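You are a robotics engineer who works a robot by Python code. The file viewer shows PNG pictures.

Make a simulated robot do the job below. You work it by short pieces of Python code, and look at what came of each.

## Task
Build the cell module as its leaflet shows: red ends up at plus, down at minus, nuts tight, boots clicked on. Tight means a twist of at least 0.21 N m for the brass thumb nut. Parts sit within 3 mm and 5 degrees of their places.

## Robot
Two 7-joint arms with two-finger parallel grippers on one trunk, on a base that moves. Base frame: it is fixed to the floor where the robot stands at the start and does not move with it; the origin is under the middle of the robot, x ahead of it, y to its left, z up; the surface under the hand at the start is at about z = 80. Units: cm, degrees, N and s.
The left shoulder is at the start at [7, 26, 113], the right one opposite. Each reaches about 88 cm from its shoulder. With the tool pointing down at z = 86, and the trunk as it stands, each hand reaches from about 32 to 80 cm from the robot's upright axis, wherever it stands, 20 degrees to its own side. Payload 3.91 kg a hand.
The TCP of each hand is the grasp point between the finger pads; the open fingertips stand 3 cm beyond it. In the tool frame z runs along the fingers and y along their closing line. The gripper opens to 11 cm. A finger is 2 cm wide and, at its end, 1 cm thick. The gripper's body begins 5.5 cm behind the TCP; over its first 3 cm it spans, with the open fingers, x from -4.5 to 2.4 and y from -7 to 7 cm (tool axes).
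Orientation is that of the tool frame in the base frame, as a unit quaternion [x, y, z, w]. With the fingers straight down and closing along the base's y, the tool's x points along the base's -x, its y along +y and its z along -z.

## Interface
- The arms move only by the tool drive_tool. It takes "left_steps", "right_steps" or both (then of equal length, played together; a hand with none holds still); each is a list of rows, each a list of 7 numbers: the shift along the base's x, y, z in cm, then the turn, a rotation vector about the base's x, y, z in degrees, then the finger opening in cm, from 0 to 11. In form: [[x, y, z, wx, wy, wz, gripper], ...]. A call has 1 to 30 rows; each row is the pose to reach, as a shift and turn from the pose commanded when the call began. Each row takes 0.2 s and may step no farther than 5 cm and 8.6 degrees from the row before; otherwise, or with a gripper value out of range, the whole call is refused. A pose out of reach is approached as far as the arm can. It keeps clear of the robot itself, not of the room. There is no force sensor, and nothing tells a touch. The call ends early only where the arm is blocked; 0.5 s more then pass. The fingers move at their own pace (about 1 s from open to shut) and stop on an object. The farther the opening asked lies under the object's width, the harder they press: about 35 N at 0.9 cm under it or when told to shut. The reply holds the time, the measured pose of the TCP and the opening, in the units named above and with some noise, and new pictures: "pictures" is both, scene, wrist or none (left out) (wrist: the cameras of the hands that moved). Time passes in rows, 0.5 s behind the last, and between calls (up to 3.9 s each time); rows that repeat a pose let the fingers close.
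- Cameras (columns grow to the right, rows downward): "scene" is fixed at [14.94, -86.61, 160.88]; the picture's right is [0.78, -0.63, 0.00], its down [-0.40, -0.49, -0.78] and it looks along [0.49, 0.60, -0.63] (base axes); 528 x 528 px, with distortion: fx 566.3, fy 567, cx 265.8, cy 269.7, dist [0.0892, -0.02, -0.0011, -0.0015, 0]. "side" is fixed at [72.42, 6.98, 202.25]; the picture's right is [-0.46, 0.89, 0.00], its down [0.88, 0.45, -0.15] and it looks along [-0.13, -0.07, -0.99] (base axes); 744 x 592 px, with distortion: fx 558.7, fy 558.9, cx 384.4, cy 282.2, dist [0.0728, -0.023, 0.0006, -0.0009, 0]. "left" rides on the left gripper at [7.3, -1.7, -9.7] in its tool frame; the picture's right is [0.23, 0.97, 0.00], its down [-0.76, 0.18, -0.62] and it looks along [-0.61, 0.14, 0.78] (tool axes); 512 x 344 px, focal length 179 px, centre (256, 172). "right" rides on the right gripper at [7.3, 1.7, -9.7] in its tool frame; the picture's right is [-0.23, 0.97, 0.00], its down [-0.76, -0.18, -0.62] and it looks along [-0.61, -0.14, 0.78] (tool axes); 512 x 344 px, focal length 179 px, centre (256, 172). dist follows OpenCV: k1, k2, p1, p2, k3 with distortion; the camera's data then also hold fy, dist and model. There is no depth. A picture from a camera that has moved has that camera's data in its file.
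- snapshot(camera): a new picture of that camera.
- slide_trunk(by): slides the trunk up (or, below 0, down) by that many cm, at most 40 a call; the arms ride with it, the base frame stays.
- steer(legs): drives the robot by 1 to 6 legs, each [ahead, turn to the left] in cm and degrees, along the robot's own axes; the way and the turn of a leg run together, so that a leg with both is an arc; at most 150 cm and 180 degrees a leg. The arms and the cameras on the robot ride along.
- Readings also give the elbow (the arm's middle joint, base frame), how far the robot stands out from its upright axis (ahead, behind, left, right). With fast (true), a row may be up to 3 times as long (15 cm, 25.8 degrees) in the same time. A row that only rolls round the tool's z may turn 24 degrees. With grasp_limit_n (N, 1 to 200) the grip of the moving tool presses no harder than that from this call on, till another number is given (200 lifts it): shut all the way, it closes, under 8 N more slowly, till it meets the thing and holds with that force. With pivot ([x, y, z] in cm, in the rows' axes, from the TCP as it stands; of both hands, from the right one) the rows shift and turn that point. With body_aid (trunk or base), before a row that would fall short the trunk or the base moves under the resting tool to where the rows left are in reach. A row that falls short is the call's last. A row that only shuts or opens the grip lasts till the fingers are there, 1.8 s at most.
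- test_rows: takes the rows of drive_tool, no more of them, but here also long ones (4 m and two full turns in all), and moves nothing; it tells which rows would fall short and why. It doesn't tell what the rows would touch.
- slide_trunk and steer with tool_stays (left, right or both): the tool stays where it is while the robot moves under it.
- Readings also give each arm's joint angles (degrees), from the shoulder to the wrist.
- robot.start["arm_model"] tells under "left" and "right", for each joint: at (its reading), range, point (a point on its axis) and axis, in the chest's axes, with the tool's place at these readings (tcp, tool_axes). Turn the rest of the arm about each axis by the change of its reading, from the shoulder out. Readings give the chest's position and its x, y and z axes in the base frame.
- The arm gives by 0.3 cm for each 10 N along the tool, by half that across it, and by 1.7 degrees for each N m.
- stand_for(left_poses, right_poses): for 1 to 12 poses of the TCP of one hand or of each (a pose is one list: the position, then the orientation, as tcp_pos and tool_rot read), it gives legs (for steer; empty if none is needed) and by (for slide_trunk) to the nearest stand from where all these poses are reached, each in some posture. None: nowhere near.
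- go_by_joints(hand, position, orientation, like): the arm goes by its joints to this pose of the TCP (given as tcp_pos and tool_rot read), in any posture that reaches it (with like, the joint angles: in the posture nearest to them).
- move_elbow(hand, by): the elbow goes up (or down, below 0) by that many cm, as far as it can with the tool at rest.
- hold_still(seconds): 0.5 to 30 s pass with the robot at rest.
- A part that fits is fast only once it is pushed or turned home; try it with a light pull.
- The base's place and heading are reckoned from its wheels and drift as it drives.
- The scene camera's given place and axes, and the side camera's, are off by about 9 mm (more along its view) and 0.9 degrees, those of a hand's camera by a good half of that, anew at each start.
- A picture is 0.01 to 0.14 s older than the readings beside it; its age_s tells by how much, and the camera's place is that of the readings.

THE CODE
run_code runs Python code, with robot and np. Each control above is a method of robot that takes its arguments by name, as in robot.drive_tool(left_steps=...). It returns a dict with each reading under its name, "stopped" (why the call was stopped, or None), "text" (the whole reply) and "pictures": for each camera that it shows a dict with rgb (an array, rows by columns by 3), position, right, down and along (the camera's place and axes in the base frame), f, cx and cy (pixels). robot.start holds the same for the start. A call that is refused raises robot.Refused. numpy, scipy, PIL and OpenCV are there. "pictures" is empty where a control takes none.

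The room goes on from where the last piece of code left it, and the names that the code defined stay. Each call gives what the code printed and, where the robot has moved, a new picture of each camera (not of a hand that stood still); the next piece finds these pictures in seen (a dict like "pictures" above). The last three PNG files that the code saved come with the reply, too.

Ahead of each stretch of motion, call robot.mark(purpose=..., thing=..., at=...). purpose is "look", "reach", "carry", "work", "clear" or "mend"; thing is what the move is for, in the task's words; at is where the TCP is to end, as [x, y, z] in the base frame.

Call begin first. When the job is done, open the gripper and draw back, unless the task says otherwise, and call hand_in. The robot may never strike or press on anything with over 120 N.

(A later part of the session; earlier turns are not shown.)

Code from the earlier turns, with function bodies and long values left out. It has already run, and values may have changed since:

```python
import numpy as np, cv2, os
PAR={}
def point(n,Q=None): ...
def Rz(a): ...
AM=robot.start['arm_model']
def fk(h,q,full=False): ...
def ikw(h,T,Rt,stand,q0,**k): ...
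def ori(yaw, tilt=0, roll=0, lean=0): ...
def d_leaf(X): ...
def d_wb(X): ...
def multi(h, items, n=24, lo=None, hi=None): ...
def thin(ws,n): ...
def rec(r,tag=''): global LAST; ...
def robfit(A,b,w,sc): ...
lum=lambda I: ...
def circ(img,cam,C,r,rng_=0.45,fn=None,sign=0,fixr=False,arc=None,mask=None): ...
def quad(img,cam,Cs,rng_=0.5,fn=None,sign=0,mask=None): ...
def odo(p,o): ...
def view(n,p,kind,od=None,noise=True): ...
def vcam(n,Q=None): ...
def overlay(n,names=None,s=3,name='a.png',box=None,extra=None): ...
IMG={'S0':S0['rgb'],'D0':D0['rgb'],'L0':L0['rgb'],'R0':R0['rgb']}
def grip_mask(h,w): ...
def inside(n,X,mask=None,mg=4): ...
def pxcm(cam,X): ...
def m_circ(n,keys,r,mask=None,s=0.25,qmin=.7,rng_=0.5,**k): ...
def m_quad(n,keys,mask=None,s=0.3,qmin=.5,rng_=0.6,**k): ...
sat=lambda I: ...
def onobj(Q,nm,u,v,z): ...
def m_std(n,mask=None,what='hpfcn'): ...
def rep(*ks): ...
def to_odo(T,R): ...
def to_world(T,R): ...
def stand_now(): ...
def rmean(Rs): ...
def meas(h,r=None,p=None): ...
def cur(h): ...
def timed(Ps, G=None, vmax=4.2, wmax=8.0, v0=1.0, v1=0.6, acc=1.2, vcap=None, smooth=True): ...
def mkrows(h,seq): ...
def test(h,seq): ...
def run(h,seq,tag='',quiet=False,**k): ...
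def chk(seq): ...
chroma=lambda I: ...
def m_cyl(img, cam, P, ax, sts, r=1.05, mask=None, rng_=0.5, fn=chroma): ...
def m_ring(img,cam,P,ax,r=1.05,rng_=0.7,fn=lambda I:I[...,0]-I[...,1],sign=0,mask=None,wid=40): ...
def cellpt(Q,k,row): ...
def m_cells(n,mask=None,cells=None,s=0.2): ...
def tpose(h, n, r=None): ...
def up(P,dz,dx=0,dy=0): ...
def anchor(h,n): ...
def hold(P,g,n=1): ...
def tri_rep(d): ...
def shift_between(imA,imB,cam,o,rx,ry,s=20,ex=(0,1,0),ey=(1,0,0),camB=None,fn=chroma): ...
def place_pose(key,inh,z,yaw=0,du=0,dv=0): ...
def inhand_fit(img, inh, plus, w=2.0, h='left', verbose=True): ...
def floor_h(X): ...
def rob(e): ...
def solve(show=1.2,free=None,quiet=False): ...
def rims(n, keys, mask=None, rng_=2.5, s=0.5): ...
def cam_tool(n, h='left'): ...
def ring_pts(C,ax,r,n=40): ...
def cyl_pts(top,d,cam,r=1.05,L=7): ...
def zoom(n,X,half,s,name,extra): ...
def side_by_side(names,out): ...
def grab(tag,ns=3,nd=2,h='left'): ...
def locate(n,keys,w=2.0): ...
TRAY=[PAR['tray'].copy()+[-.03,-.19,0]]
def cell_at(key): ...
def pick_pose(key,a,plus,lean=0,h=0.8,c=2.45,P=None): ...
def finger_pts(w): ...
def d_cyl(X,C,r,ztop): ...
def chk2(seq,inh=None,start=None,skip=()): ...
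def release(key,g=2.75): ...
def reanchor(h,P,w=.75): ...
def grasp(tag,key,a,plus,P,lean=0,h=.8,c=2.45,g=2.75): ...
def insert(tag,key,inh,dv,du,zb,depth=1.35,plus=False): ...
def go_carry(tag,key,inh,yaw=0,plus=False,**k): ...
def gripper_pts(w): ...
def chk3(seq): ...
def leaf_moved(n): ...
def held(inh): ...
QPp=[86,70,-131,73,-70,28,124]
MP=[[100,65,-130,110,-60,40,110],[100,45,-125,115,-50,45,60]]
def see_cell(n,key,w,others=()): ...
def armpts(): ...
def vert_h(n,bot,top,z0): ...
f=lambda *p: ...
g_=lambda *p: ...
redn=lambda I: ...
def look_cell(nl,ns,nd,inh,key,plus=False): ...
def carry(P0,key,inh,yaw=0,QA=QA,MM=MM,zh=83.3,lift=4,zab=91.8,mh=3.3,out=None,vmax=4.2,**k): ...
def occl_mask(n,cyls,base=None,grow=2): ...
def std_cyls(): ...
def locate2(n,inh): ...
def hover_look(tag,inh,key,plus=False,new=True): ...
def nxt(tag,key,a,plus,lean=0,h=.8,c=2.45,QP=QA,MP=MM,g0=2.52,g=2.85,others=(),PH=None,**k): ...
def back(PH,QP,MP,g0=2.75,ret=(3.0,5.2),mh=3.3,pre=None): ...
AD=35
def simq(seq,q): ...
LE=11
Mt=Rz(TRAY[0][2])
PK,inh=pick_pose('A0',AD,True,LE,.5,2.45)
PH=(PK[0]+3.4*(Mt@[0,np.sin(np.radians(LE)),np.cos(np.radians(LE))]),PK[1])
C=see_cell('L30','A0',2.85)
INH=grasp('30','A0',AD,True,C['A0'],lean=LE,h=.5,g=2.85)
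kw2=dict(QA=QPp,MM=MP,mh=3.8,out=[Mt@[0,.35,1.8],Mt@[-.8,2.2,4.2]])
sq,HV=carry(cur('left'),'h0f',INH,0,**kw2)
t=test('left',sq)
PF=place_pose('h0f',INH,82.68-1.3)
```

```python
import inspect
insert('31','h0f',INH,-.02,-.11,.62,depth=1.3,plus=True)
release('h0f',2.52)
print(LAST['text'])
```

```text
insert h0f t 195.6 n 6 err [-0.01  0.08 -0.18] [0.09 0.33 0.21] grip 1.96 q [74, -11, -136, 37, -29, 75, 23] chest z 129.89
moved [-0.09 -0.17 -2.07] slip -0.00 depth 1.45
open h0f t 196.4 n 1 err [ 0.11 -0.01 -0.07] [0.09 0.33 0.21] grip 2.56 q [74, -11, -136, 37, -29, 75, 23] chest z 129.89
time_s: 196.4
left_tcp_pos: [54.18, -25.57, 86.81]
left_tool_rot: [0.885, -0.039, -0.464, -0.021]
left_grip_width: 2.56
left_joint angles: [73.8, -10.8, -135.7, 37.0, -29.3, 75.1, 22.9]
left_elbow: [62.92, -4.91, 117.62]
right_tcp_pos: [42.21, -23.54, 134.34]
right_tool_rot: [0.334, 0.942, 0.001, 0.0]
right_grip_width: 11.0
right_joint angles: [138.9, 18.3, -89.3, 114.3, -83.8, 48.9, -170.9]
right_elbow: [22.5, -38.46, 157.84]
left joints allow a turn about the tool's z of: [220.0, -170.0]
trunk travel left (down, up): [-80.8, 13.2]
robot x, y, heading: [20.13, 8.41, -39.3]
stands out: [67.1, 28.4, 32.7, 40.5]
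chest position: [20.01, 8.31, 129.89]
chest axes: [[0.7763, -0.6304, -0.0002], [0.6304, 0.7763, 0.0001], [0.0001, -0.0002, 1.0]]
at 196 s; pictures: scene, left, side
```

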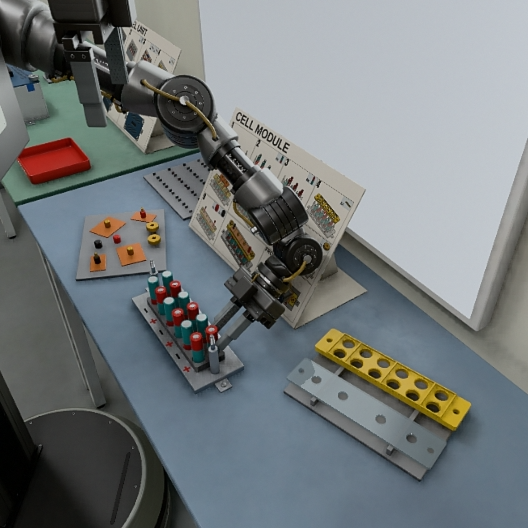

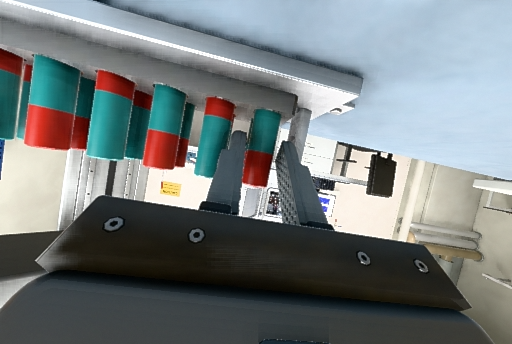

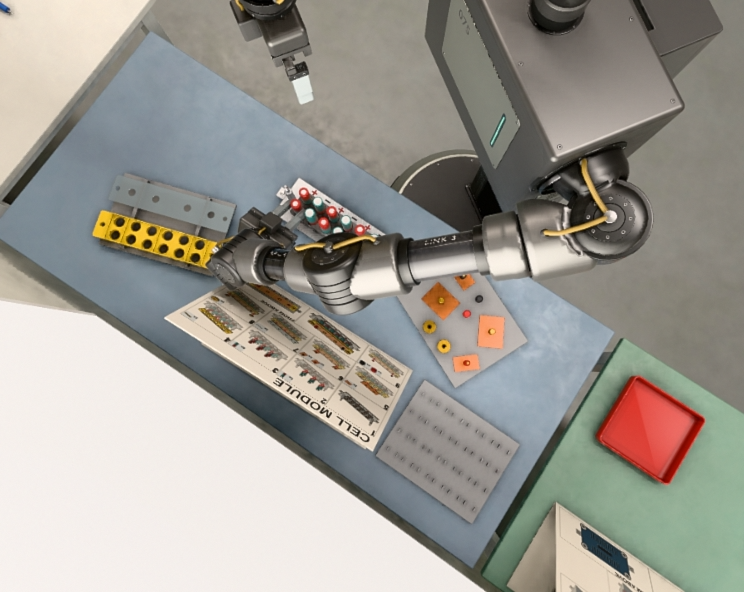

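```python
for h in ('left','right'):
    print(h, np.array(AM[h]['range']).T); print(np.array(AM[h]['point'])); print(np.array(AM[h]['axis'])); print(AM[h]['at'], AM[h]['tcp'])
print(stand_now()); print(ori(0),'\n',ori(30),'\n',ori(0,20),'\n',ori(0,0,30),'\n',ori(0,0,0,20))
for n in ['knobA','knobB','termK','termR','nutA','nutB','bootR','bootK','fh0','fh1','cv0','cv5','pA0','pA1','pA2','pA3','pB0','pB1','pB2','pB3','pK0','pK1','pK2','pK3','pR0','pR1','pR2','pR3']:
    try: print(n,np.round(point(n),2))
    except Exception as e: print(n,'?',e)
print({k:np.round(v,2).tolist() for k,v in PAR.items() if not (k[0] in 'LSD' and k[1:2].isdigit())})
print(list(IMG.keys()))
```

```text
left [[ -66.  -23. -147.    2.  -84. -115. -172.]
 [ 170.  147.  147.  144.   84.  115.  172.]]
[[ 6.98 18.77  0.01]
 [ 6.98 26.01  0.01]
 [13.91 30.39  7.86]
 [32.21 38.46 25.51]
 [51.95 25.88 25.96]
 [55.71 30.01 20.57]
 [55.7  30.01 15.07]]
[[ 0.   -1.   -0.  ]
 [-0.75  0.    0.66]
 [-0.61 -0.39 -0.69]
 [ 0.4   0.6  -0.69]
 [-0.47 -0.51 -0.72]
 [-0.74  0.67  0.  ]
 [ 0.    0.    1.  ]]
[138.54, 22.72, -130.84, 78.91, -83.65, 46.03, 132.34] [55.7, 30.01, 1.57]
right [[ -66.  -23. -147.    2.  -84. -115. -172.]
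 [ 170.  147.  147.  144.   84.  115.  172.]]
[[  6.98 -18.79   0.01]
 [  6.98 -26.02   0.01]
 [ 14.04 -29.59   8.15]
 [ 31.13 -34.97  27.91]
 [ 31.4  -11.56  28.56]
 [ 37.18 -10.64  23.47]
 [ 37.18 -10.64  17.97]]
[[ 0.   -1.   -0.  ]
 [ 0.76  0.   -0.66]
 [ 0.62 -0.31  0.72]
 [-0.76 -0.01  0.65]
 [ 0.65  0.1   0.75]
 [-0.16  0.99  0.  ]
 [ 0.    0.   -1.  ]]
[139.06, 18.31, -89.43, 114.26, -83.65, 48.94, -170.86] [37.18, -10.63, 4.47]
(np.float64(20.40548455902174), np.float64(8.54511332871446), np.float64(-39.87877375489695), np.float64(129.88999999999996))
[[-1.  0.  0.]
 [ 0.  1.  0.]
 [ 0.  0. -1.]] 
 [[-0.87 -0.5   0.  ]
 [-0.5   0.87  0.  ]
 [ 0.    0.   -1.  ]] 
 [[-0.94  0.    0.34]
 [ 0.    1.    0.  ]
 [-0.34  0.   -0.94]] 
 [[-0.87  0.5   0.  ]
 [ 0.5   0.87  0.  ]
 [ 0.    0.   -1.  ]] 
 [[-1.    0.    0.  ]
 [ 0.    0.94 -0.34]
 [ 0.   -0.34 -0.94]]
knobA [54.65 11.21 82.51]
knobB [55.55 23.87 82.51]
termK [47.63 13.02 83.45]
termR [64.01 22.14 83.45]
nutA [60.89 11.63 82.11]
nutB [63.13 16.24 82.11]
bootR [54.59 17.51 82.07]
bootK [50.45 18.41 82.07]
fh0 [ 74.02 -61.05  83.12]
fh1 [ 69.12 -37.21  83.12]
cv0 [ 65.64 -62.75  82.54]
cv5 [ 60.75 -38.91  82.54]
pA0 [51.1   8.77 80.96]
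pA1 [56.22  7.23 80.96]
pA2 [58.19 13.7  80.96]
pA3 [53.02 15.27 80.96]
pB0 [53.41 20.11 80.96]
pB1 [59.71 22.69 80.96]
pB2 [57.63 27.7  80.96]
pB3 [51.33 25.09 80.96]
pK0 [44.92 11.33 80.96]
pK1 [47.74  9.91 80.96]
pK2 [50.27 14.68 80.96]
pK3 [47.43 16.11 80.96]
pR0 [64.26 19.01 80.96]
pR1 [66.87 20.85 80.96]
pR2 [63.8  25.3  80.96]
pR3 [61.16 23.43 80.96]
{'c_scene': [0.14, 0.32, 1.81, 1.07, 0.42, -0.27], 'c_side': [0.11, -0.49, -0.25, 0.27, 0.2, 0.5], 'c_left': [-0.26, -0.05, 0.7, 0.06, 0.58, 0.38], 'c_right': [-0.34, -0.43, -0.3, 0.19, 0.11, 0.14], 'base': [51.0, -16.34, -6.09], 'pitch': [3.59, 2.99], 'zh': [82.47], 'zp': [81.11], 'bdim': [13.93, 4.93, 4.01], 'post': [12.17, 86.82, 89.82], 'scr0': [49.38, -31.4, 80.64], 'ztr': [80.58], 'xy_tr0': [41.7, 11.32], 'xy_tr1': [57.96, 1.92], 'xy_tr2': [69.84, 22.55], 'xy_tr3': [53.57, 31.89], 'znut': [82.11], 'xy_nutA': [60.89, 11.63], 'xy_nutB': [63.13, 16.24], 'zknob': [82.51], 'xy_knobA': [54.65, 11.21], 'xy_knobB': [55.55, 23.87], 'zboot': [82.07], 'xy_bootR': [54.59, 17.51], 'xy_bootK': [50.45, 18.41], 'zterm': [83.45], 'xy_termK': [47.63, 13.02], 'xy_termR': [64.01, 22.14], 'zpl': [80.96], 'xy_pA0': [51.1, 8.77], 'xy_pA1': [56.22, 7.23], 'xy_pA2': [58.19, 13.7], 'xy_pA3': [53.02, 15.27], 'xy_pB0': [53.41, 20.11], 'xy_pB1': [59.71, 22.69], 'xy_pB2': [57.63, 27.7], 'xy_pB3': [51.33, 25.09], 'xy_pK0': [44.92, 11.33], 'xy_pK1': [47.74, 9.91], 'xy_pK2': [50.27, 14.68], 'xy_pK3': [47.43, 16.11], 'xy_pR0': [64.26, 19.01], 'xy_pR1': [66.87, 20.85], 'xy_pR2': [63.8, 25.3], 'xy_pR3': [61.16, 23.43], 'zfr': [83.12], 'zcv': [82.54], 'xy_rk0': [61.78, -64.32], 'xy_rk1': [56.54, -39.1], 'lf_tl': [85.93, 11.66, 106.25], 'lf_tr': [82.77, -30.16, 106.39], 'lf_br': [67.9, -29.0, 80.47], 'lf_bl': [70.81, 12.79, 80.37], 'tip': [0.94, 0.06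, 2.91], 'od1': [0.28, -0.18, -0.8], 'v_L1': [-0.01, 0.02, -0.03, 0.03, 0.02, 0.06], 'v_R1': [0.01, -0.03, -0.02, -0.1, -0.01, -0.05], 'v_L2': [0.01, -0.0, 0.01, 0.02, -0.01, -0.03], 'v_R2': [0.01, -0.01, -0.01, -0.02, -0.03, 0.02], 'frame': [71.57, -49.13, 11.62], 'zfh': [82.87], 'cover': [63.19, -50.83, 11.57], 'v_L3': [0.03, 0.02, 0.0, 0.02, -0.02, -0.04], 'tray': [82.86, 26.9, -6.11], 'tpitch': [3.81, 9.0], 'zc': [81.73], 'tdim': [11.9, -10.25, 8.46], 'v_L4': [-0.0, -0.0, 0.06, 0.01, 0.02, 0.03], 'v_L5': [0.0, 0.0, 0.0, 0.0, 0.0, 0.0], 'v_L6': [-0.02, -0.03, -0.1, -0.02, -0.02, 0.02], 'rim': [1.15, 1.08, 0.06], 'ztop': [82.68], 'ebias': [0.32], 'v_L7': [-0.0, -0.03, -0.02, 0.01, -0.01, 0.02], 'v_L8': [0.01, 0.0, 0.02, -0.04, 0.02, -0.02], 'v_L9': [0.0, 0.0, 0.0, 0.0, 0.0, 0.0], 'v_L10': [0.0, 0.0, 0.0, 0.0, 0.0, 0.0], 'v_L10g': [0.0, 0.0, 0.0, 0.0, 0.0, 0.0], 'v_L11': [-0.11, 0.02, 0.03, -0.02, 0.04, 0.03], 'v_L11i': [0.0, 0.0, 0.0, 0.0, 0.0, 0.0], 'v_L12': [0.0, 0.0, 0.0, 0.0, 0.0, 0.0], 'v_L12g': [0.0, 0.0, 0.0, 0.0, 0.0, 0.0], 'v_L13': [0.09, 0.04, 0.08, 0.01, -0.05, 0.02], 'v_L13i': [0.0, 0.0, 0.0, 0.0, 0.0, 0.0], 'v_L14': [0.0, 0.0, 0.0, 0.0, 0.0, 0.0], 'v_L14g': [0.0, 0.0, 0.0, 0.0, 0.0, 0.0], 'v_L15': [-0.14, 0.07, 0.03, 0.01, 0.08, 0.02], 'v_L15i': [0.0, 0.0, 0.0, 0.0, 0.0, 0.0], 'v_L16': [0.0, 0.0, 0.0, 0.0, 0.0, 0.0], 'v_L16g': [0.0, 0.0, 0.0, 0.0, 0.0, 0.0], 'v_L17': [-0.09, -0.02, 0.01, -0.04, 0.05, 0.11], 'v_L17i': [0.0, 0.0, 0.0, 0.0, 0.0, 0.0], 'v_L18': [0.0, 0.0, 0.0, 0.0, 0.0, 0.0], 'v_L18g': [0.0, 0.0, 0.0, 0.0, 0.0, 0.0], 'v_L19': [-0.07, -0.02, -0.04, -0.06, 0.08, -0.04], 'v_L19i': [0.0, 0.0, 0.0, 0.0, 0.0, 0.0], 'v_L20': [0.0, 0.0, 0.0, 0.0, 0.0, 0.0], 'v_L20g': [0.0, 0.0, 0.0, 0.0, 0.0, 0.0], 'v_L20l': [0.0, 0.0, 0.0, 0.0, 0.0, 0.0], 'v_L21': [-0.08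, -0.01, 0.13, 0.03, 0.05, 0.07], 'v_L21i': [0.0, 0.0, 0.0, 0.0, 0.0, 0.0], 'v_L22': [0.0, 0.0, 0.0, 0.0, 0.0, 0.0], 'v_L22g': [0.0, 0.0, 0.0, 0.0, 0.0, 0.0], 'v_L23': [-0.08, -0.02, 0.05, -0.02, 0.02, 0.05], 'v_L23i': [0.0, 0.0, 0.0, 0.0, 0.0, 0.0], 'v_L24': [0.0, 0.0, 0.0, 0.0, 0.0, 0.0], 'v_L24g': [0.0, 0.0, 0.0, 0.0, 0.0, 0.0], 'v_L25': [-0.1, 0.05, 0.08, 0.04, 0.05, 0.03], 'v_L25i': [0.0, 0.0, 0.0, 0.0, 0.0, 0.0], 'v_L26': [0.0, 0.0, 0.0, 0.0, 0.0, 0.0], 'v_L26g': [0.0, 0.0, 0.0, 0.0, 0.0, 0.0], 'v_L27': [-0.07, 0.06, 0.03, 0.04, 0.06, -0.04], 'v_L27i': [0.0, 0.0, 0.0, 0.0, 0.0, 0.0], 'v_L28': [0.0, 0.0, 0.0, 0.0, 0.0, 0.0], 'v_L28g': [0.0, 0.0, 0.0, 0.0, 0.0, 0.0], 'v_L29': [0.07, 0.05, 0.03, 0.03, -0.03, -0.02], 'v_L29i': [0.0, 0.0, 0.0, 0.0, 0.0, 0.0], 'v_L30': [0.0, 0.0, 0.0, 0.0, 0.0, 0.0], 'v_L30g': [0.0, 0.0, 0.0, 0.0, 0.0, 0.0], 'v_L31': [0.03, -0.07, -0.02, -0.04, -0.02, -0.0], 'v_L31i': [0.0, 0.0, 0.0, 0.0, 0.0, 0.0]}
['S0', 'D0', 'L0', 'R0', 'L1', 'R1', 'L2', 'R2', 'L3', 'D3', 'S3', 'L4', 'L5', 'D5', 'L6', 'S6', 'D6', 'L7', 'S7', 'D7', 'L8', 'L9', 'S9', 'L10', 'L10g', 'L11', 'S11', 'D11', 'L11i', 'L12', 'L12g', 'L13', 'S13', 'D13', 'L13i', 'L14', 'L14g', 'L15', 'S15', 'D15', 'L15i', 'L16', 'L16g', 'L17', 'S17', 'D17', 'L17i', 'L18', 'S18', 'D18', 'L18g', 'L19', 'S19', 'D19', 'L19i', 'L20', 'S20', 'D20', 'L20g', 'L20l', 'S20l', 'L21', 'S21', 'D21', 'L21i', 'L22', 'L22g', 'L23', 'S23', 'D23', 'L23i', 'L24', 'L24g', 'L25', 'S25', 'D25', 'L25i', 'L26', 'L26g', 'L27', 'S27', 'D27', 'L27i', 'L28', 'L28g', 'L29', 'S29', 'D29', 'L29i', 'L30', 'D30', 'L30g', 'L31', 'S31', 'D31', 'L31i']
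at 196 s; pictures: none, as the robot has not moved
```

```python
import time
b=PAR['base']
def modp(u,v=0,z=0): 
    b=PAR['base']; return np.array([b[0],b[1],0])+Rz(b[2])@[v,u,0]+[0,0,z]
print(modp(-12.2),modp(12.2))
def arc(st,d,th):
    x,y,h=st[:3]; hr=np.radians(h); t=np.radians(th)
    c=d if abs(t)<1e-6 else d*2*np.sin(t/2)/t
    return (x+c*np.cos(hr+t/2),y+c*np.sin(hr+t/2),h+th)
LP={'termK':np.r_[point('termK')[:2],84.5],'termR':np.r_[point('termR')[:2],84.5],'knobB':np.r_[point('knobB')[:2],84.3],'post0':modp(-12.2,0,92),'post0h':modp(-12.2,0,95),'post1':modp(12.2,0,92)}
RP={'frame':np.array([71.5,-49.2,84.3]),'cover':np.array([63.1,-51,84.3]),'mod':modp(0,0,90)}
rg=np.array(AM['left']['range'])
def marg(q): return np.minimum(q[:,:6]-rg[:6,0],rg[:6,1]-q[:,:6]).min(1)
def score(stand,n=40):
    out={}
    for h,PP in (('left',LP),('right',RP)):
        its=[(T,ori(y),stand) for T in PP.values() for y in (0,180)]
        res=multi(h,its,n=n)
        for i,k in enumerate(PP):
            q=np.r_[res[2*i][0],res[2*i+1][0]]
            out[k]=(marg(q).max(),q[marg(q).argmax()]) if len(q) else (-1,None)
    return out
s0=stand_now(); t0=time.time()
for d,th,z in [(0,25,130),(0,30,120),(0,40,120),(-5,30,115),(-5,30,125),(-10,30,113),(-10,20,113),(-5,20,113),(0,20,113)]:
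    st=arc(s0,d,th)+(z,); o=score(st)
    print(d,th,np.round(st,1),{k:int(v[0]) for k,v in o.items()})
for st in [(10,-6,0,113),(10,-6,0,122),(14,-6,0,122),(14,-2,-5,120),(10,0,-8,113),(15,-5,-10,125)]:
    o=score(st); print(st,{k:int(v[0]) for k,v in o.items()})
print(time.time()-t0)
```

```text
[ 49.71 -28.47   0.  ] [52.3  -4.21  0.  ]
0 25 [ 20.4   8.5 -14.9 130. ] {'termK': 14, 'termR': 20, 'knobB': 14, 'post0': -1, 'post0h': -1, 'post1': 10, 'frame': 27, 'cover': 27, 'mod': 18}
0 30 [ 20.4   8.5  -9.9 120. ] {'termK': 4, 'termR': 20, 'knobB': 4, 'post0': -1, 'post0h': -1, 'post1': 6, 'frame': 21, 'cover': 21, 'mod': 4}
0 40 [ 20.4   8.5   0.1 120. ] {'termK': 7, 'termR': 21, 'knobB': 12, 'post0': -1, 'post0h': -1, 'post1': -1, 'frame': 16, 'cover': 25, 'mod': -1}
-5 30 [ 15.9  10.6  -9.9 115. ] {'termK': 7, 'termR': 23, 'knobB': 8, 'post0': -1, 'post0h': -1, 'post1': 4, 'frame': 13, 'cover': 18, 'mod': 9}
-5 30 [ 15.9  10.6  -9.9 125. ] {'termK': 18, 'termR': 22, 'knobB': 13, 'post0': -1, 'post0h': -1, 'post1': 8, 'frame': 27, 'cover': 18, 'mod': 10}
-10 30 [ 11.4  12.7  -9.9 113. ] {'termK': 15, 'termR': 23, 'knobB': 17, 'post0': -1, 'post0h': -1, 'post1': 7, 'frame': 19, 'cover': 15, 'mod': 11}
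-10 20 [ 11.8  13.5 -19.9 113. ] {'termK': 7, 'termR': 9, 'knobB': 7, 'post0': -1, 'post0h': -1, 'post1': 16, 'frame': -1, 'cover': 17, 'mod': 12}
-5 20 [ 16.1  11.  -19.9 113. ] {'termK': -1, 'termR': 15, 'knobB': -1, 'post0': -1, 'post0h': -1, 'post1': 18, 'frame': 19, 'cover': 13, 'mod': 19}
0 20 [ 20.4   8.5 -19.9 113. ] {'termK': -1, 'termR': 5, 'knobB': -1, 'post0': -1, 'post0h': -1, 'post1': 18, 'frame': 17, 'cover': 18, 'mod': 7}
(10, -6, 0, 113) {'termK': 9, 'termR': 21, 'knobB': 19, 'post0': -1, 'post0h': -1, 'post1': 20, 'frame': 16, 'cover': 19, 'mod': 17}
(10, -6, 0, 122) {'termK': 17, 'termR': 23, 'knobB': 23, 'post0': -1, 'post0h': -1, 'post1': 20, 'frame': 20, 'cover': 19, 'mod': 20}
(14, -6, 0, 122) {'termK': 9, 'termR': 16, 'knobB': 20, 'post0': -1, 'post0h': -1, 'post1': 20, 'frame': 20, 'cover': 18, 'mod': 16}
(14, -2, -5, 120) {'termK': 5, 'termR': 19, 'knobB': 16, 'post0': -1, 'post0h': -1, 'post1': 18, 'frame': 20, 'cover': 21, 'mod': 16}
(10, 0, -8, 113) {'termK': 5, 'termR': 9, 'knobB': 16, 'post0': -1, 'post0h': -1, 'post1': 20, 'frame': 16, 'cover': 18, 'mod': 21}
(15, -5, -10, 125) {'termK': 4, 'termR': 23, 'knobB': 17, 'post0': -1, 'post0h': -1, 'post1': 13, 'frame': 17, 'cover': 23, 'mod': 18}
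6.5893495082855225
at 196 s; pictures: none, as the robot has not moved
```

```python
LP={'termK':np.r_[point('termK')[:2],84.5],'termR':np.r_[point('termR')[:2],84.5],'knobB':np.r_[point('knobB')[:2],84.3],'post0':modp(-12.2,0,92),'um9':modp(-9,0,93),'post1':modp(12.2,0,92)}
t0=time.time()
for st in [(x,y,h,z) for h in (0,-15,-30) for x in (8,15) for y in (-8,-16,-24) for z in (113,125)]:
    o=score(st,30); print(st,{k:int(v[0]) for k,v in o.items()})
print(time.time()-t0)
```

```text
(8, -8, 0, 113) {'termK': 10, 'termR': 19, 'knobB': 6, 'post0': -1, 'um9': -1, 'post1': 17, 'frame': 20, 'cover': 17, 'mod': 21}
(8, -8, 0, 125) {'termK': 19, 'termR': 21, 'knobB': 18, 'post0': -1, 'um9': -1, 'post1': 24, 'frame': 20, 'cover': 18, 'mod': 21}
(8, -16, 0, 113) {'termK': 9, 'termR': 16, 'knobB': 14, 'post0': 4, 'um9': 8, 'post1': 24, 'frame': 14, 'cover': 11, 'mod': 19}
(8, -16, 0, 125) {'termK': 15, 'termR': 23, 'knobB': 24, 'post0': -1, 'um9': 7, 'post1': 9, 'frame': 14, 'cover': 25, 'mod': 19}
(8, -24, 0, 113) {'termK': 12, 'termR': 20, 'knobB': 21, 'post0': 14, 'um9': 13, 'post1': 15, 'frame': 18, 'cover': 21, 'mod': 10}
(8, -24, 0, 125) {'termK': 18, 'termR': 19, 'knobB': 17, 'post0': 13, 'um9': 17, 'post1': 4, 'frame': 17, 'cover': 19, 'mod': 9}
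(15, -8, 0, 113) {'termK': -1, 'termR': 19, 'knobB': 14, 'post0': -1, 'um9': -1, 'post1': 13, 'frame': 13, 'cover': 16, 'mod': 12}
(15, -8, 0, 125) {'termK': 11, 'termR': 13, 'knobB': 19, 'post0': -1, 'um9': -1, 'post1': 20, 'frame': 23, 'cover': 14, 'mod': 19}
(15, -16, 0, 113) {'termK': -1, 'termR': 18, 'knobB': 12, 'post0': -1, 'um9': 7, 'post1': 10, 'frame': 18, 'cover': 19, 'mod': 19}
(15, -16, 0, 125) {'termK': 10, 'termR': 22, 'knobB': 17, 'post0': -1, 'um9': 6, 'post1': 16, 'frame': 15, 'cover': 19, 'mod': 16}
(15, -24, 0, 113) {'termK': -1, 'termR': 16, 'knobB': 19, 'post0': 12, 'um9': 15, 'post1': 5, 'frame': 21, 'cover': 21, 'mod': 9}
(15, -24, 0, 125) {'termK': 14, 'termR': 16, 'knobB': 24, 'post0': 8, 'um9': 10, 'post1': 6, 'frame': 21, 'cover': 24, 'mod': 7}
(8, -8, -15, 113) {'termK': -1, 'termR': 16, 'knobB': 16, 'post0': 9, 'um9': 14, 'post1': 17, 'frame': 15, 'cover': 18, 'mod': 14}
(8, -8, -15, 125) {'termK': 11, 'termR': 22, 'knobB': 21, 'post0': 8, 'um9': 12, 'post1': 22, 'frame': 20, 'cover': 18, 'mod': 13}
(8, -16, -15, 113) {'termK': -1, 'termR': 17, 'knobB': 22, 'post0': 18, 'um9': 23, 'post1': 9, 'frame': 10, 'cover': 11, 'mod': 5}
(8, -16, -15, 125) {'termK': 12, 'termR': 24, 'knobB': 21, 'post0': 16, 'um9': 14, 'post1': 15, 'frame': 17, 'cover': 20, 'mod': 5}
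(8, -24, -15, 113) {'termK': 5, 'termR': 20, 'knobB': 27, 'post0': 23, 'um9': 19, 'post1': 5, 'frame': 8, 'cover': 22, 'mod': -1}
(8, -24, -15, 125) {'termK': 17, 'termR': 25, 'knobB': 23, 'post0': 18, 'um9': 12, 'post1': 11, 'frame': 13, 'cover': 19, 'mod': -1}
(15, -8, -15, 113) {'termK': -1, 'termR': 16, 'knobB': 4, 'post0': 6, 'um9': 11, 'post1': 5, 'frame': 18, 'cover': 14, 'mod': 17}
(15, -8, -15, 125) {'termK': -1, 'termR': 16, 'knobB': 15, 'post0': 5, 'um9': 9, 'post1': 11, 'frame': 22, 'cover': 21, 'mod': 15}
(15, -16, -15, 113) {'termK': -1, 'termR': 24, 'knobB': 9, 'post0': 14, 'um9': 20, 'post1': -1, 'frame': 15, 'cover': 22, 'mod': 7}
(15, -16, -15, 125) {'termK': -1, 'termR': 24, 'knobB': 21, 'post0': 13, 'um9': 17, 'post1': -1, 'frame': 18, 'cover': 25, 'mod': 5}
(15, -24, -15, 113) {'termK': -1, 'termR': 31, 'knobB': 20, 'post0': 13, 'um9': 9, 'post1': -1, 'frame': 21, 'cover': 20, 'mod': -1}
(15, -24, -15, 125) {'termK': 7, 'termR': 23, 'knobB': 30, 'post0': 19, 'um9': 14, 'post1': -1, 'frame': 23, 'cover': 25, 'mod': -1}
(8, -8, -30, 113) {'termK': -1, 'termR': 24, 'knobB': 9, 'post0': 23, 'um9': 17, 'post1': -1, 'frame': -1, 'cover': 14, 'mod': -1}
(8, -8, -30, 125) {'termK': -1, 'termR': 23, 'knobB': 20, 'post0': 13, 'um9': 15, 'post1': 8, 'frame': -1, 'cover': 13, 'mod': -1}
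(8, -16, -30, 113) {'termK': -1, 'termR': 30, 'knobB': 17, 'post0': 17, 'um9': 16, 'post1': -1, 'frame': -1, 'cover': 8, 'mod': -1}
(8, -16, -30, 125) {'termK': 6, 'termR': 24, 'knobB': 28, 'post0': 24, 'um9': 21, 'post1': -1, 'frame': -1, 'cover': 7, 'mod': -1}
(8, -24, -30, 113) {'termK': -1, 'termR': 35, 'knobB': 28, 'post0': 8, 'um9': 4, 'post1': -1, 'frame': -1, 'cover': -1, 'mod': -1}
(8, -24, -30, 125) {'termK': 13, 'termR': 38, 'knobB': 37, 'post0': 10, 'um9': 10, 'post1': -1, 'frame': -1, 'cover': 4, 'mod': -1}
(15, -8, -30, 113) {'termK': -1, 'termR': 10, 'knobB': -1, 'post0': 20, 'um9': 23, 'post1': -1, 'frame': 11, 'cover': 17, 'mod': 5}
(15, -8, -30, 125) {'termK': -1, 'termR': 21, 'knobB': 9, 'post0': 10, 'um9': 20, 'post1': -1, 'frame': 10, 'cover': 14, 'mod': 4}
(15, -16, -30, 113) {'termK': -1, 'termR': 17, 'knobB': 6, 'post0': 14, 'um9': 8, 'post1': -1, 'frame': 5, 'cover': 20, 'mod': -1}
(15, -16, -30, 125) {'termK': -1, 'termR': 28, 'knobB': 18, 'post0': 4, 'um9': 13, 'post1': -1, 'frame': 6, 'cover': 20, 'mod': -1}
(15, -24, -30, 113) {'termK': -1, 'termR': 28, 'knobB': 18, 'post0': -1, 'um9': -1, 'post1': -1, 'frame': -1, 'cover': 15, 'mod': -1}
(15, -24, -30, 125) {'termK': 6, 'termR': 37, 'knobB': 28, 'post0': 6, 'um9': -1, 'post1': -1, 'frame': -1, 'cover': 15, 'mod': -1}
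12.880399465560913
at 196 s; pictures: none, as the robot has not moved
```

```python
t0=time.time()
for d,th,z in [(d,th,z) for d in (-5,0,6) for th in (5,10,15,20) for z in (128,135,142)]:
    st=arc(s0,d,th)+(z,); o=score(st,40)
    print(d,th,np.round(st,1),{k:int(v[0]) for k,v in o.items()})
print(time.time()-t0)
```

```text
-5 5 [ 16.4  11.6 -34.9 128. ] {'termK': 5, 'termR': 18, 'knobB': 5, 'post0': -1, 'um9': 4, 'post1': 23, 'frame': -1, 'cover': -1, 'mod': 22}
-5 5 [ 16.4  11.6 -34.9 135. ] {'termK': 14, 'termR': 29, 'knobB': 18, 'post0': -1, 'um9': -1, 'post1': 22, 'frame': -1, 'cover': -1, 'mod': 23}
-5 5 [ 16.4  11.6 -34.9 142. ] {'termK': 26, 'termR': 38, 'knobB': 31, 'post0': -1, 'um9': -1, 'post1': 16, 'frame': -1, 'cover': -1, 'mod': 21}
-5 10 [ 16.3  11.4 -29.9 128. ] {'termK': 8, 'termR': 22, 'knobB': 8, 'post0': -1, 'um9': -1, 'post1': 22, 'frame': -1, 'cover': -1, 'mod': 22}
-5 10 [ 16.3  11.4 -29.9 135. ] {'termK': 20, 'termR': 26, 'knobB': 20, 'post0': -1, 'um9': -1, 'post1': 22, 'frame': -1, 'cover': -1, 'mod': 22}
-5 10 [ 16.3  11.4 -29.9 142. ] {'termK': 25, 'termR': 29, 'knobB': 34, 'post0': -1, 'um9': -1, 'post1': 20, 'frame': -1, 'cover': -1, 'mod': 23}
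-5 15 [ 16.2  11.2 -24.9 128. ] {'termK': 11, 'termR': 22, 'knobB': 11, 'post0': -1, 'um9': -1, 'post1': 19, 'frame': -1, 'cover': 29, 'mod': 24}
-5 15 [ 16.2  11.2 -24.9 135. ] {'termK': 18, 'termR': 26, 'knobB': 23, 'post0': -1, 'um9': -1, 'post1': 19, 'frame': -1, 'cover': -1, 'mod': 25}
-5 15 [ 16.2  11.2 -24.9 142. ] {'termK': 23, 'termR': 29, 'knobB': 33, 'post0': -1, 'um9': -1, 'post1': 14, 'frame': -1, 'cover': -1, 'mod': 23}
-5 20 [ 16.1  11.  -19.9 128. ] {'termK': 15, 'termR': 20, 'knobB': 10, 'post0': -1, 'um9': -1, 'post1': 15, 'frame': -1, 'cover': 30, 'mod': 23}
-5 20 [ 16.1  11.  -19.9 135. ] {'termK': 12, 'termR': 26, 'knobB': 24, 'post0': -1, 'um9': -1, 'post1': 11, 'frame': -1, 'cover': 25, 'mod': 19}
-5 20 [ 16.1  11.  -19.9 142. ] {'termK': 20, 'termR': 33, 'knobB': 29, 'post0': -1, 'um9': -1, 'post1': 16, 'frame': -1, 'cover': -1, 'mod': 25}
0 5 [ 20.4   8.5 -34.9 128. ] {'termK': -1, 'termR': 11, 'knobB': -1, 'post0': -1, 'um9': 5, 'post1': 16, 'frame': -1, 'cover': 23, 'mod': 17}
0 5 [ 20.4   8.5 -34.9 135. ] {'termK': 13, 'termR': 23, 'knobB': 13, 'post0': -1, 'um9': 5, 'post1': 22, 'frame': -1, 'cover': -1, 'mod': 21}
0 5 [ 20.4   8.5 -34.9 142. ] {'termK': 26, 'termR': 32, 'knobB': 28, 'post0': -1, 'um9': 4, 'post1': 22, 'frame': -1, 'cover': -1, 'mod': 21}
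0 10 [ 20.4   8.5 -29.9 128. ] {'termK': -1, 'termR': 14, 'knobB': -1, 'post0': -1, 'um9': -1, 'post1': 21, 'frame': -1, 'cover': 22, 'mod': 24}
0 10 [ 20.4   8.5 -29.9 135. ] {'termK': 15, 'termR': 19, 'knobB': 15, 'post0': -1, 'um9': -1, 'post1': 20, 'frame': -1, 'cover': 28, 'mod': 21}
0 10 [ 20.4   8.5 -29.9 142. ] {'termK': 25, 'termR': 31, 'knobB': 29, 'post0': -1, 'um9': -1, 'post1': 22, 'frame': -1, 'cover': -1, 'mod': 22}
0 15 [ 20.4   8.5 -24.9 128. ] {'termK': 5, 'termR': 17, 'knobB': 5, 'post0': -1, 'um9': -1, 'post1': 15, 'frame': 23, 'cover': 25, 'mod': 23}
0 15 [ 20.4   8.5 -24.9 135. ] {'termK': 13, 'termR': 12, 'knobB': 17, 'post0': -1, 'um9': -1, 'post1': 12, 'frame': -1, 'cover': 32, 'mod': 12}
0 15 [ 20.4   8.5 -24.9 142. ] {'termK': 23, 'termR': 33, 'knobB': 31, 'post0': -1, 'um9': -1, 'post1': 18, 'frame': -1, 'cover': -1, 'mod': 23}
0 20 [ 20.4   8.5 -19.9 128. ] {'termK': 7, 'termR': 8, 'knobB': 6, 'post0': -1, 'um9': -1, 'post1': 14, 'frame': 28, 'cover': 25, 'mod': 17}
0 20 [ 20.4   8.5 -19.9 135. ] {'termK': 17, 'termR': 23, 'knobB': 20, 'post0': -1, 'um9': -1, 'post1': 15, 'frame': -1, 'cover': 32, 'mod': 21}
0 20 [ 20.4   8.5 -19.9 142. ] {'termK': 22, 'termR': 32, 'knobB': 30, 'post0': -1, 'um9': -1, 'post1': 15, 'frame': -1, 'cover': 29, 'mod': 25}
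6 5 [ 25.2   4.9 -34.9 128. ] {'termK': -1, 'termR': 4, 'knobB': -1, 'post0': -1, 'um9': 5, 'post1': 7, 'frame': 21, 'cover': 21, 'mod': 18}
6 5 [ 25.2   4.9 -34.9 135. ] {'termK': 9, 'termR': 16, 'knobB': 10, 'post0': -1, 'um9': 5, 'post1': 16, 'frame': -1, 'cover': 28, 'mod': 19}
6 5 [ 25.2   4.9 -34.9 142. ] {'termK': 23, 'termR': 30, 'knobB': 24, 'post0': -1, 'um9': 7, 'post1': 13, 'frame': -1, 'cover': 24, 'mod': 19}
6 10 [ 25.3   5.1 -29.9 128. ] {'termK': -1, 'termR': 6, 'knobB': -1, 'post0': -1, 'um9': -1, 'post1': 11, 'frame': 26, 'cover': 24, 'mod': 19}
6 10 [ 25.3   5.1 -29.9 135. ] {'termK': 10, 'termR': 17, 'knobB': 10, 'post0': -1, 'um9': -1, 'post1': 17, 'frame': 23, 'cover': 28, 'mod': 8}
6 10 [ 25.3   5.1 -29.9 142. ] {'termK': 25, 'termR': 32, 'knobB': 25, 'post0': -1, 'um9': -1, 'post1': 8, 'frame': -1, 'cover': 29, 'mod': 21}
6 15 [ 25.5   5.3 -24.9 128. ] {'termK': -1, 'termR': 8, 'knobB': -1, 'post0': -1, 'um9': -1, 'post1': 14, 'frame': 19, 'cover': 24, 'mod': 15}
6 15 [ 25.5   5.3 -24.9 135. ] {'termK': 12, 'termR': 20, 'knobB': 12, 'post0': -1, 'um9': -1, 'post1': 12, 'frame': 31, 'cover': 30, 'mod': 18}
6 15 [ 25.5   5.3 -24.9 142. ] {'termK': 26, 'termR': 34, 'knobB': 24, 'post0': -1, 'um9': -1, 'post1': 11, 'frame': -1, 'cover': 33, 'mod': 22}
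6 20 [ 25.6   5.6 -19.9 128. ] {'termK': -1, 'termR': 11, 'knobB': -1, 'post0': -1, 'um9': -1, 'post1': 11, 'frame': 17, 'cover': 26, 'mod': 11}
6 20 [ 25.6   5.6 -19.9 135. ] {'termK': 12, 'termR': 19, 'knobB': 13, 'post0': -1, 'um9': -1, 'post1': 11, 'frame': 32, 'cover': 29, 'mod': 11}
6 20 [ 25.6   5.6 -19.9 142. ] {'termK': 25, 'termR': 25, 'knobB': 28, 'post0': -1, 'um9': -1, 'post1': 13, 'frame': 30, 'cover': 35, 'mod': 20}
17.602174997329712
at 196 s; pictures: none, as the robot has not moved
```

```python
def P3(n,z): return np.r_[point(n)[:2],z]
PTS={'frame':np.array([71.5,-49.2,84.3]),'cover':np.array([63.1,-51,84.3]),'knobA':P3('knobA',84.3),'knobB':P3('knobB',84.3),'termK':P3('termK',84.7),'termR':P3('termR',84.7),'nutA':P3('nutA',84),'nutB':P3('nutB',84),'bootR':P3('bootR',84),'bootK':P3('bootK',84),
 'p0':modp(-12.2,0,92),'m9':modp(-9,0,92),'m3':modp(-3.6,0,92),'c':modp(0,0,91),'p3':modp(3.6,0,92),'p9':modp(9,0,92),'p1':modp(12.2,0,92)}
def score2(stand,n=40):
    out={}
    for h in ('left','right'):
        its=[(T,ori(y),stand) for T in PTS.values() for y in (0,180)]
        res=multi(h,its,n=n); out[h]={}
        for i,k in enumerate(PTS):
            q=np.r_[res[2*i][0],res[2*i+1][0]]
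            out[h][k]=int(marg(q).max()) if len(q) else -1
    return out
t0=time.time()
print(' '*34,' '.join('%5s'%k for k in PTS))
for d,th,z in [(d,th,z) for d in (-14,-7,0) for th in (40,50,60) for z in (118,130)]:
    st=arc(s0,d,th)+(z,); o=score2(st,24)
    for h in o: print('%-32s %s'%(str((d,th))+str(np.round(st).astype(int)),h[0]),' '.join('%5d'%v for v in o[h].values()))
print(time.time()-t0)
```

```text
frame cover knobA knobB termK termR  nutA  nutB bootR bootK    p0    m9    m3     c    p3    p9    p1
(-14, 40)[  8  13   0 118]       l    -1    -1    13     8    16    22    15    16    18    19    -1    -1    -1    -1    -1    -1    -1
(-14, 40)[  8  13   0 118]       r     8    12    16     5    15    -1    19    12    13    13    16    12     6    15    18    21    16
(-14, 40)[  8  13   0 130]       l    -1    -1    14    21    18    18    12    17    24    15    -1    -1    -1    -1    -1    -1    -1
(-14, 40)[  8  13   0 130]       r    -1    30     6    -1    15    -1    18     8    11    11    19    18    21     7    23    10    17
(-14, 50)[  7  12  10 118]       l    -1    -1     4     7     8    11    -1     8    15    12    -1    -1    -1    -1    -1    -1    -1
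(-14, 50)[  7  12  10 118]       r    21    11    14    14    17    11    14    17    23    17    15    12    10     5     7    12    13
(-14, 50)[  7  12  10 130]       l    -1    -1     6    21     9    11    -1     4    13    17    -1    -1    -1    -1    -1    -1    -1
(-14, 50)[  7  12  10 130]       r    -1    29    24     8    12    11    26    20    16    20    17    20    20    20    19    14     6
(-14, 60)[  7  11  20 118]       l    -1    -1    -1    13     4    -1    -1    -1     6     9    -1    -1    -1    -1    -1    -1    -1
(-14, 60)[  7  11  20 118]       r    16    24    24    23    17    16    19    22    22    15     9     6     4    -1    -1     4     5
(-14, 60)[  7  11  20 130]       l    -1    -1    -1     9     5    -1    -1    -1     5     9    -1    -1    -1    -1    -1    -1    -1
(-14, 60)[  7  11  20 130]       r    30    32    22    17    20    12    20    15    25    20    18    16    13    13    11    12    14
(-7, 40)[ 14  11   0 118]        l    -1    -1    18    20    18    10    19    17    25    11    -1    -1    -1    -1    -1    -1    -1
(-7, 40)[ 14  11   0 118]        r    17    15     7    -1    12    -1    17     9    11     8     8     6     4     4     5     8    11
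(-7, 40)[ 14  11   0 130]        l    -1    -1    15    20    10    25    16    14    22    22    -1    -1    -1    -1    -1    -1    -1
(-7, 40)[ 14  11   0 130]        r    30    25    16    -1    13    -1    16     9    11     9    13    13    14    16     7    18    18
(-7, 50)[ 14  10  10 118]        l    -1    -1     9    19     5    20     5    14    19    16    -1    -1    -1    -1    -1    -1    -1
(-7, 50)[ 14  10  10 118]        r    21    27    12    11    15    14    14    21    10    15    -1    -1    -1    -1    -1    -1    -1
(-7, 50)[ 14  10  10 130]        l    -1    -1    10    22     9    20     9    14    17    19    -1    -1    -1    -1    -1    -1    -1
(-7, 50)[ 14  10  10 130]        r    26    27    21    12    13    13    23    16    18    14    11     9     7     5     7    10    12
(-7, 60)[ 14  10  20 118]        l    -1    -1    -1    15     6    10    -1     4     6    13    -1    -1    -1    -1    -1    -1    -1
(-7, 60)[ 14  10  20 118]        r    24    36    16    10    12    21    21    21    15     5    -1    -1    -1    -1    -1    -1    -1
(-7, 60)[ 14  10  20 130]        l    -1    -1     4    16     6     7    -1    -1    10    12    -1    -1    -1    -1    -1    -1    -1
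(-7, 60)[ 14  10  20 130]        r    26    40    22    13    13    23    25    19    17    12     8     5    -1    -1    -1    -1     4
(0, 40)[ 20   9   0 118]         l    -1    -1    12    10     9    22    22    22    14     7    -1    -1    -1    -1    -1    -1    -1
(0, 40)[ 20   9   0 118]         r    15    16    10    -1     6    -1    15     9     6    -1    -1    -1    -1    -1    -1    -1    -1
(0, 40)[ 20   9   0 130]         l    -1    -1    17     4    13    10    20    24    22    17    -1    -1    -1    -1    -1    -1    -1
(0, 40)[ 20   9   0 130]         r    26    24    10    -1     8    -1    12     9     7     4     5     4    -1     4     5     8     9
(0, 50)[ 20   9  10 118]         l    -1    -1     8    19     4    23    13    13    19    15    -1    -1    -1    -1    -1    -1    -1
(0, 50)[ 20   9  10 118]         r    24    28     9     6    10    12    21    18     9     9    -1    -1    -1    -1    -1    -1    -1
(0, 50)[ 20   9  10 130]         l    -1    -1    12    18    -1    15     4    18    11    13    -1    -1    -1    -1    -1    -1    -1
(0, 50)[ 20   9  10 130]         r    23    33    10     7    11     9    23    18     9    11    -1    -1    -1    -1    -1    -1     4
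(0, 60)[ 20   9  20 118]         l    -1    -1     5    20     5    16     4     6     8     7    -1    -1    -1    -1    -1    -1    -1
(0, 60)[ 20   9  20 118]         r    35    32    12    13     7    21    21    25    13     9    -1    -1    -1    -1    -1    -1    -1
(0, 60)[ 20   9  20 130]         l    -1    -1     5     9     7    16     5    10    13    10    -1    -1    -1    -1    -1    -1    -1
(0, 60)[ 20   9  20 130]         r    37    52    22    15    15    21    21    19    17    15    -1    -1    -1    -1    -1    -1    -1
16.971779108047485
at 196 s; pictures: none, as the robot has not moved
```

```python
def score3(stand,n=60,keys=None):
    ks=keys or list(PTS); its=[(PTS[k],ori(y),stand) for k in ks for y in (0,180)]
    res=multi('right',its,n=n); out={}
    for i,k in enumerate(ks):
        q=np.r_[res[2*i][0],res[2*i+1][0]]; out[k]=q
    return out
print(' '*30,' '.join('%5s'%k for k in PTS))
for d,th,z in [(d,th,z) for d in (-13,-16,-19) for th in (52,57,62) for z in (124,130)]:
    st=arc(s0,d,th)+(z,); o=score3(st,50)
    print('%-30s'%(str((d,th))+str(np.round(st).astype(int))),' '.join('%5d'%(marg(q).max() if len(q) else -1) for q in o.values()))
st=arc(s0,-15,57)+(129.9,); o=score3(st,150,['frame','cover','c','p0','p1','termK','termR','knobB'])
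for k,q in o.items():
    print(k,len(q)); q=q[np.argsort(q[:,2])]
    for r in q[np.linspace(0,len(q)-1,min(7,len(q))).astype(int)]:
        t,R,A,Pp=fk('right',r,True); el=Pp[3]@Rz(st[2]).T+[st[0],st[1],st[3]]
        print('   ',np.round(r[:6]).astype(int),'elbow',np.round(el))
```

```text
frame cover knobA knobB termK termR  nutA  nutB bootR bootK    p0    m9    m3     c    p3    p9    p1
(-13, 52)[  8  12  12 124]        24    23    24    14    24    16    22    21    23    21    15    13    10    11    10    12    14
(-13, 52)[  8  12  12 130]        25    28    21    15    22    14    25    23    22    18    19    18    11    17    12    18    20
(-13, 57)[  8  11  17 124]        26    22    23    20    20    22    21    18    15    23    12    10     7     7     6     8    10
(-13, 57)[  8  11  17 130]        30    31    23    20    19    18    24    22    25    21    18    16    13    10    12    12    12
(-13, 62)[  8  10  22 124]        25    25    20    22    22    16    17    12    19    19    10     7     4     4    -1     4     6
(-13, 62)[  8  10  22 130]        30    36    24    24    20    23    21    21    22    19    16    13    10    10     9    10    12
(-16, 52)[  5  12  12 124]        19    20    24    13    23    15    25    23    25    23    21    17    12     9    16    15    19
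(-16, 52)[  5  12  12 130]        -1    28    22    16    21    12    22    23    24    22    20    22    16    19    12    15    22
(-16, 57)[  5  12  17 124]        26    17    23    22    21    14    24    19    23    22    18    15    13     8    12    13    13
(-16, 57)[  5  12  17 130]        -1    28    20    21    23    19    26    22    24    20    18    21    18    18    16    16    21
(-16, 62)[  5  11  22 124]        26    21    21    19    23    23    22    24    25    21    15    12     9     9     8     9    11
(-16, 62)[  5  11  22 130]        22    32    20    24    23    21    18    21    22    22    21    18    15    16    14     9     9
(-19, 52)[  3  13  12 124]        -1    25    11    17    24    13    22    21    15    24    20    22    17    19    19    14    20
(-19, 52)[  3  13  12 130]        -1    27    25    16    24    12    24    22    22    21    23    18    17    20    17    23    20
(-19, 57)[  3  12  17 124]        -1    25    22    18    24    19    15    17    24    23    23    21    16    17    17    19    16
(-19, 57)[  3  12  17 130]        -1    30    12    20    20    18    25    25    25    23    20    23    21    19    21    20    18
(-19, 62)[  3  11  22 124]        19    20    24    21    21    19    17    13    23    24    20    18    15    15    14    15    17
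(-19, 62)[  3  11  22 130]        -1    30    26    22    23    16    19    17    22    25    26    24    20    20    20    18    18
frame 66
    [ 48  48  27   8 -19 -71] elbow [ 48. -34. 116.]
    [ 48  48  28   9 -19 -72] elbow [ 48. -33. 116.]
    [ 44  46  32  16 -17 -76] elbow [ 47. -33. 114.]
    [ 53  45  35   6  18 -70] elbow [ 50. -32. 117.]
    [ 51  44  36  10  19 -72] elbow [ 50. -31. 116.]
    [ 48  43  36  15  18 -75] elbow [ 49. -31. 114.]
    [ 43  42  37  22   6 -79] elbow [ 48. -31. 112.]
cover 146
    [  81   68 -143   51  -34   30] elbow [ 46. -40. 125.]
    [  64   69 -106   42  -54   22] elbow [ 45. -40. 122.]
    [ 45  62 -39  18 -74 -15] elbow [ 45. -38. 118.]
    [ 38  37  46  36  63 -83] elbow [ 46. -29. 109.]
    [ 23  34  53  56  -3 -96] elbow [ 40. -30. 103.]
    [ 61  47 104  18  74 -14] elbow [ 49. -34. 118.]
    [ 78  49 143  44  51  23] elbow [ 51. -33. 123.]
c 81
    [ 103   58 -143  127  -51  -18] elbow [ 51. -35. 132.]
    [ 100   59 -138  127  -54  -18] elbow [ 50. -35. 131.]
    [  75   66 -100  126  -73  -19] elbow [ 47. -38. 125.]
    [ 65  67 -88 126 -79 -20] elbow [ 46. -39. 123.]
    [ 64  66 -85 126 -80 -20] elbow [ 46. -39. 122.]
    [ 82 -15 111 126  76 -19] elbow [ 54.   6. 124.]
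    [103   1 143 127  38 -17] elbow [ 57.  -3. 136.]
p0 136
    [ 112   84 -143  122  -62  -14] elbow [ 38. -45. 130.]
    [  77   86 -104  122  -67  -14] elbow [ 37. -46. 128.]
    [ 12  83 -31 121 -77 -16] elbow [ 35. -46. 124.]
    [  6  81 -23 121 -80 -16] elbow [ 35. -46. 123.]
    [-62  97  30 122 -60 -13] elbow [ 38. -45. 131.]
    [ 92  11 120 122  62 -14] elbow [ 59. -10. 130.]
    [112  28 143 123  25 -11] elbow [ 56. -21. 140.]
p1 33
    [ 104   33 -143  125  -45  -14] elbow [ 57. -20. 135.]
    [ 103   34 -142  125  -46  -14] elbow [ 57. -20. 135.]
    [  89   43 -116  124  -68  -16] elbow [ 56. -25. 128.]
    [  81   45 -104  124  -76  -17] elbow [ 55. -27. 125.]
    [  79   45 -102  124  -78  -17] elbow [ 55. -27. 124.]
    [  78   45 -100  124  -79  -17] elbow [ 55. -27. 123.]
    [ 77  45 -99 124 -80 -17] elbow [ 55. -27. 123.]
termK 60
    [  94    0 -143  109  -38  -11] elbow [ 56.   2. 130.]
    [  94    0 -143  109  -38  -11] elbow [ 56.   2. 130.]
    [  91    3 -138  109  -44  -13] elbow [ 57.  -0. 128.]
    [  81   11 -120  107  -62  -17] elbow [ 57.  -5. 123.]
    [  74   15 -108  106  -73  -21] elbow [ 57.  -7. 119.]
    [  70   16 -102  105  -78  -23] elbow [ 56.  -8. 117.]
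    [  68   16 -100  105  -80  -24] elbow [ 56.  -8. 116.]
termR 126
    [  89   -7 -143   63  -40   20] elbow [ 54.   6. 127.]
    [  76   -1 -107   52  -68   -1] elbow [ 55.   3. 120.]
    [ 69   0 -87  46 -78 -17] elbow [ 54.   2. 117.]
    [  40  -15  -31   52   68 -100] elbow [ 41.   7. 104.]
    [  34  -11  -26   65   30 -102] elbow [ 40.   4. 101.]
    [  33  -12  -13   67  -13 -102] elbow [ 40.   3. 101.]
    [  40  -13    0   53  -66 -100] elbow [ 43.   4. 104.]
knobB 110
    [  92  -11 -143   79  -37   11] elbow [ 53.   8. 128.]
    [  86   -5 -130   76  -51    5] elbow [ 54.   5. 125.]
    [  77    0 -109   72  -68   -7] elbow [ 55.   2. 120.]
    [  31   -8  -48   74   59 -111] elbow [38.  2. 99.]
    [  29   -8  -45   77   49 -110] elbow [37.  2. 98.]
    [  25  -10  -34   81   21 -108] elbow [35.  2. 97.]
    [  24  -19   -5   76  -51 -110] elbow [34.  6. 99.]
at 196 s; pictures: none, as the robot has not moved
```

```python
lo=rg[:,0].copy().astype(float); hi=rg[:,1].copy().astype(float); hi[2]=-90; hi[4]=0
def score4(stand,n=40,keys=None):
    ks=keys or list(PTS); its=[(PTS[k],ori(y),stand) for k in ks for y in (0,180)]
    res=multi('right',its,n=n,lo=lo,hi=hi); out={}
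    for i,k in enumerate(ks):
        q=np.r_[res[2*i][0],res[2*i+1][0]]; q=q[(q[:,2]<-80)&(q[:,4]<0)] if len(q) else q; out[k]=q
    return out
print(' '*30,' '.join('%5s'%k for k in PTS))
for d,th,z in [(d,th,z) for d in (-9,-11,-13,-15) for th in (52,57,62) for z in (124,130)]:
    st=arc(s0,d,th)+(z,); o=score4(st,30)
    print('%-30s'%(str((d,th))+str(np.round(st).astype(int))),' '.join('%5d'%(marg(q).max() if len(q) else -1) for q in o.values()))
```

```text
frame cover knobA knobB termK termR  nutA  nutB bootR bootK    p0    m9    m3     c    p3    p9    p1
(-9, 52)[ 12  11  12 124]         22    25    23    14    21    17    24    23    21    19     7     5    -1     4    -1     5     7
(-9, 52)[ 12  11  12 130]         29    31    24    14    22    14    22    23    21    19    14    12     9    10     9    11    14
(-9, 57)[ 12  10  17 124]         23    24    23    18    22    22    25    21    24    20     4    -1    -1    -1    -1    -1     4
(-9, 57)[ 12  10  17 130]         29    34    22    19    20    21    26    20    23    22    11     9     6     7     6     8     9
(-9, 62)[ 12  10  22 124]         25    29    22    22    19    25    21    24    23    24    -1    -1    -1    -1    -1    -1    -1
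(-9, 62)[ 12  10  22 130]         33    40    24    23    22    21    22    25    24    22    10     7     4     4    -1     4     6
(-11, 52)[ 10  11  12 124]        22    24    24    15    23    17    24    23    22    20    10     9     6     7     6     8    11
(-11, 52)[ 10  11  12 130]        15    31    24    14    23    15    23    22    22    20    17    15    13    14    13    15    17
(-11, 57)[ 10  11  17 124]        25    24    24    19    23    22    19    22    24    23     5     5    -1    -1    -1     4     6
(-11, 57)[ 10  11  17 130]        27    34    23    19    23    21    24    25    24    24    15    12     9    10     9    11    13
(-11, 62)[ 10  10  22 124]        25    25    22    24    20    24    24    24    21    22     6    -1    -1    -1    -1    -1    -1
(-11, 62)[ 10  10  22 130]        27    39    24    24    19    25    24    25    23    24    13    10     7     7     6     7     9
(-13, 52)[  8  12  12 124]         9    25    24    16    24    16    21    24    23    21    11    13    10     8    10    12    14
(-13, 52)[  8  12  12 130]        -1    30    23    15    23    15    21    23    23    21    20    19    16    17    16    18    19
(-13, 57)[  8  11  17 124]        23    25    23    20    23    23    24    24    21    24     4     9     7     7     6     8    10
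(-13, 57)[  8  11  17 130]        14    34    24    20    23    21    23    24    25    21    18    16    13    14    12    12    16
(-13, 62)[  8  10  22 124]        25    26    21    25    22    22    24    22    24    21    10     5    -1     4    -1     4     6
(-13, 62)[  8  10  22 130]        21    34    24    22    23    24    25    24    24    25    16    13    10    10     9    10    12
(-15, 52)[  6  12  12 124]        -1    23    19    17    22    16    23    24    24    18    10    14    14    14    14    16    18
(-15, 52)[  6  12  12 130]        -1    28    25    16    24    14    26    23    24    22    19    21    20    21    20    22    23
(-15, 57)[  6  11  17 124]         7    25    21    21    23    19    23    19    25    21     6     8    11    11    10    11    13
(-15, 57)[  6  11  17 130]        -1    30    21    21    23    20    21    21    25    20    18    19    17    17    16    18    19
(-15, 62)[  6  11  22 124]        15    24    23    23    16    20    25    24    22    24     8     5     7     7     6     7     9
(-15, 62)[  6  11  22 130]        12    35    25    24    22    25    21    26    25    24    19    17    14    14    12    14    15
at 196 s; pictures: none, as the robot has not moved
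```

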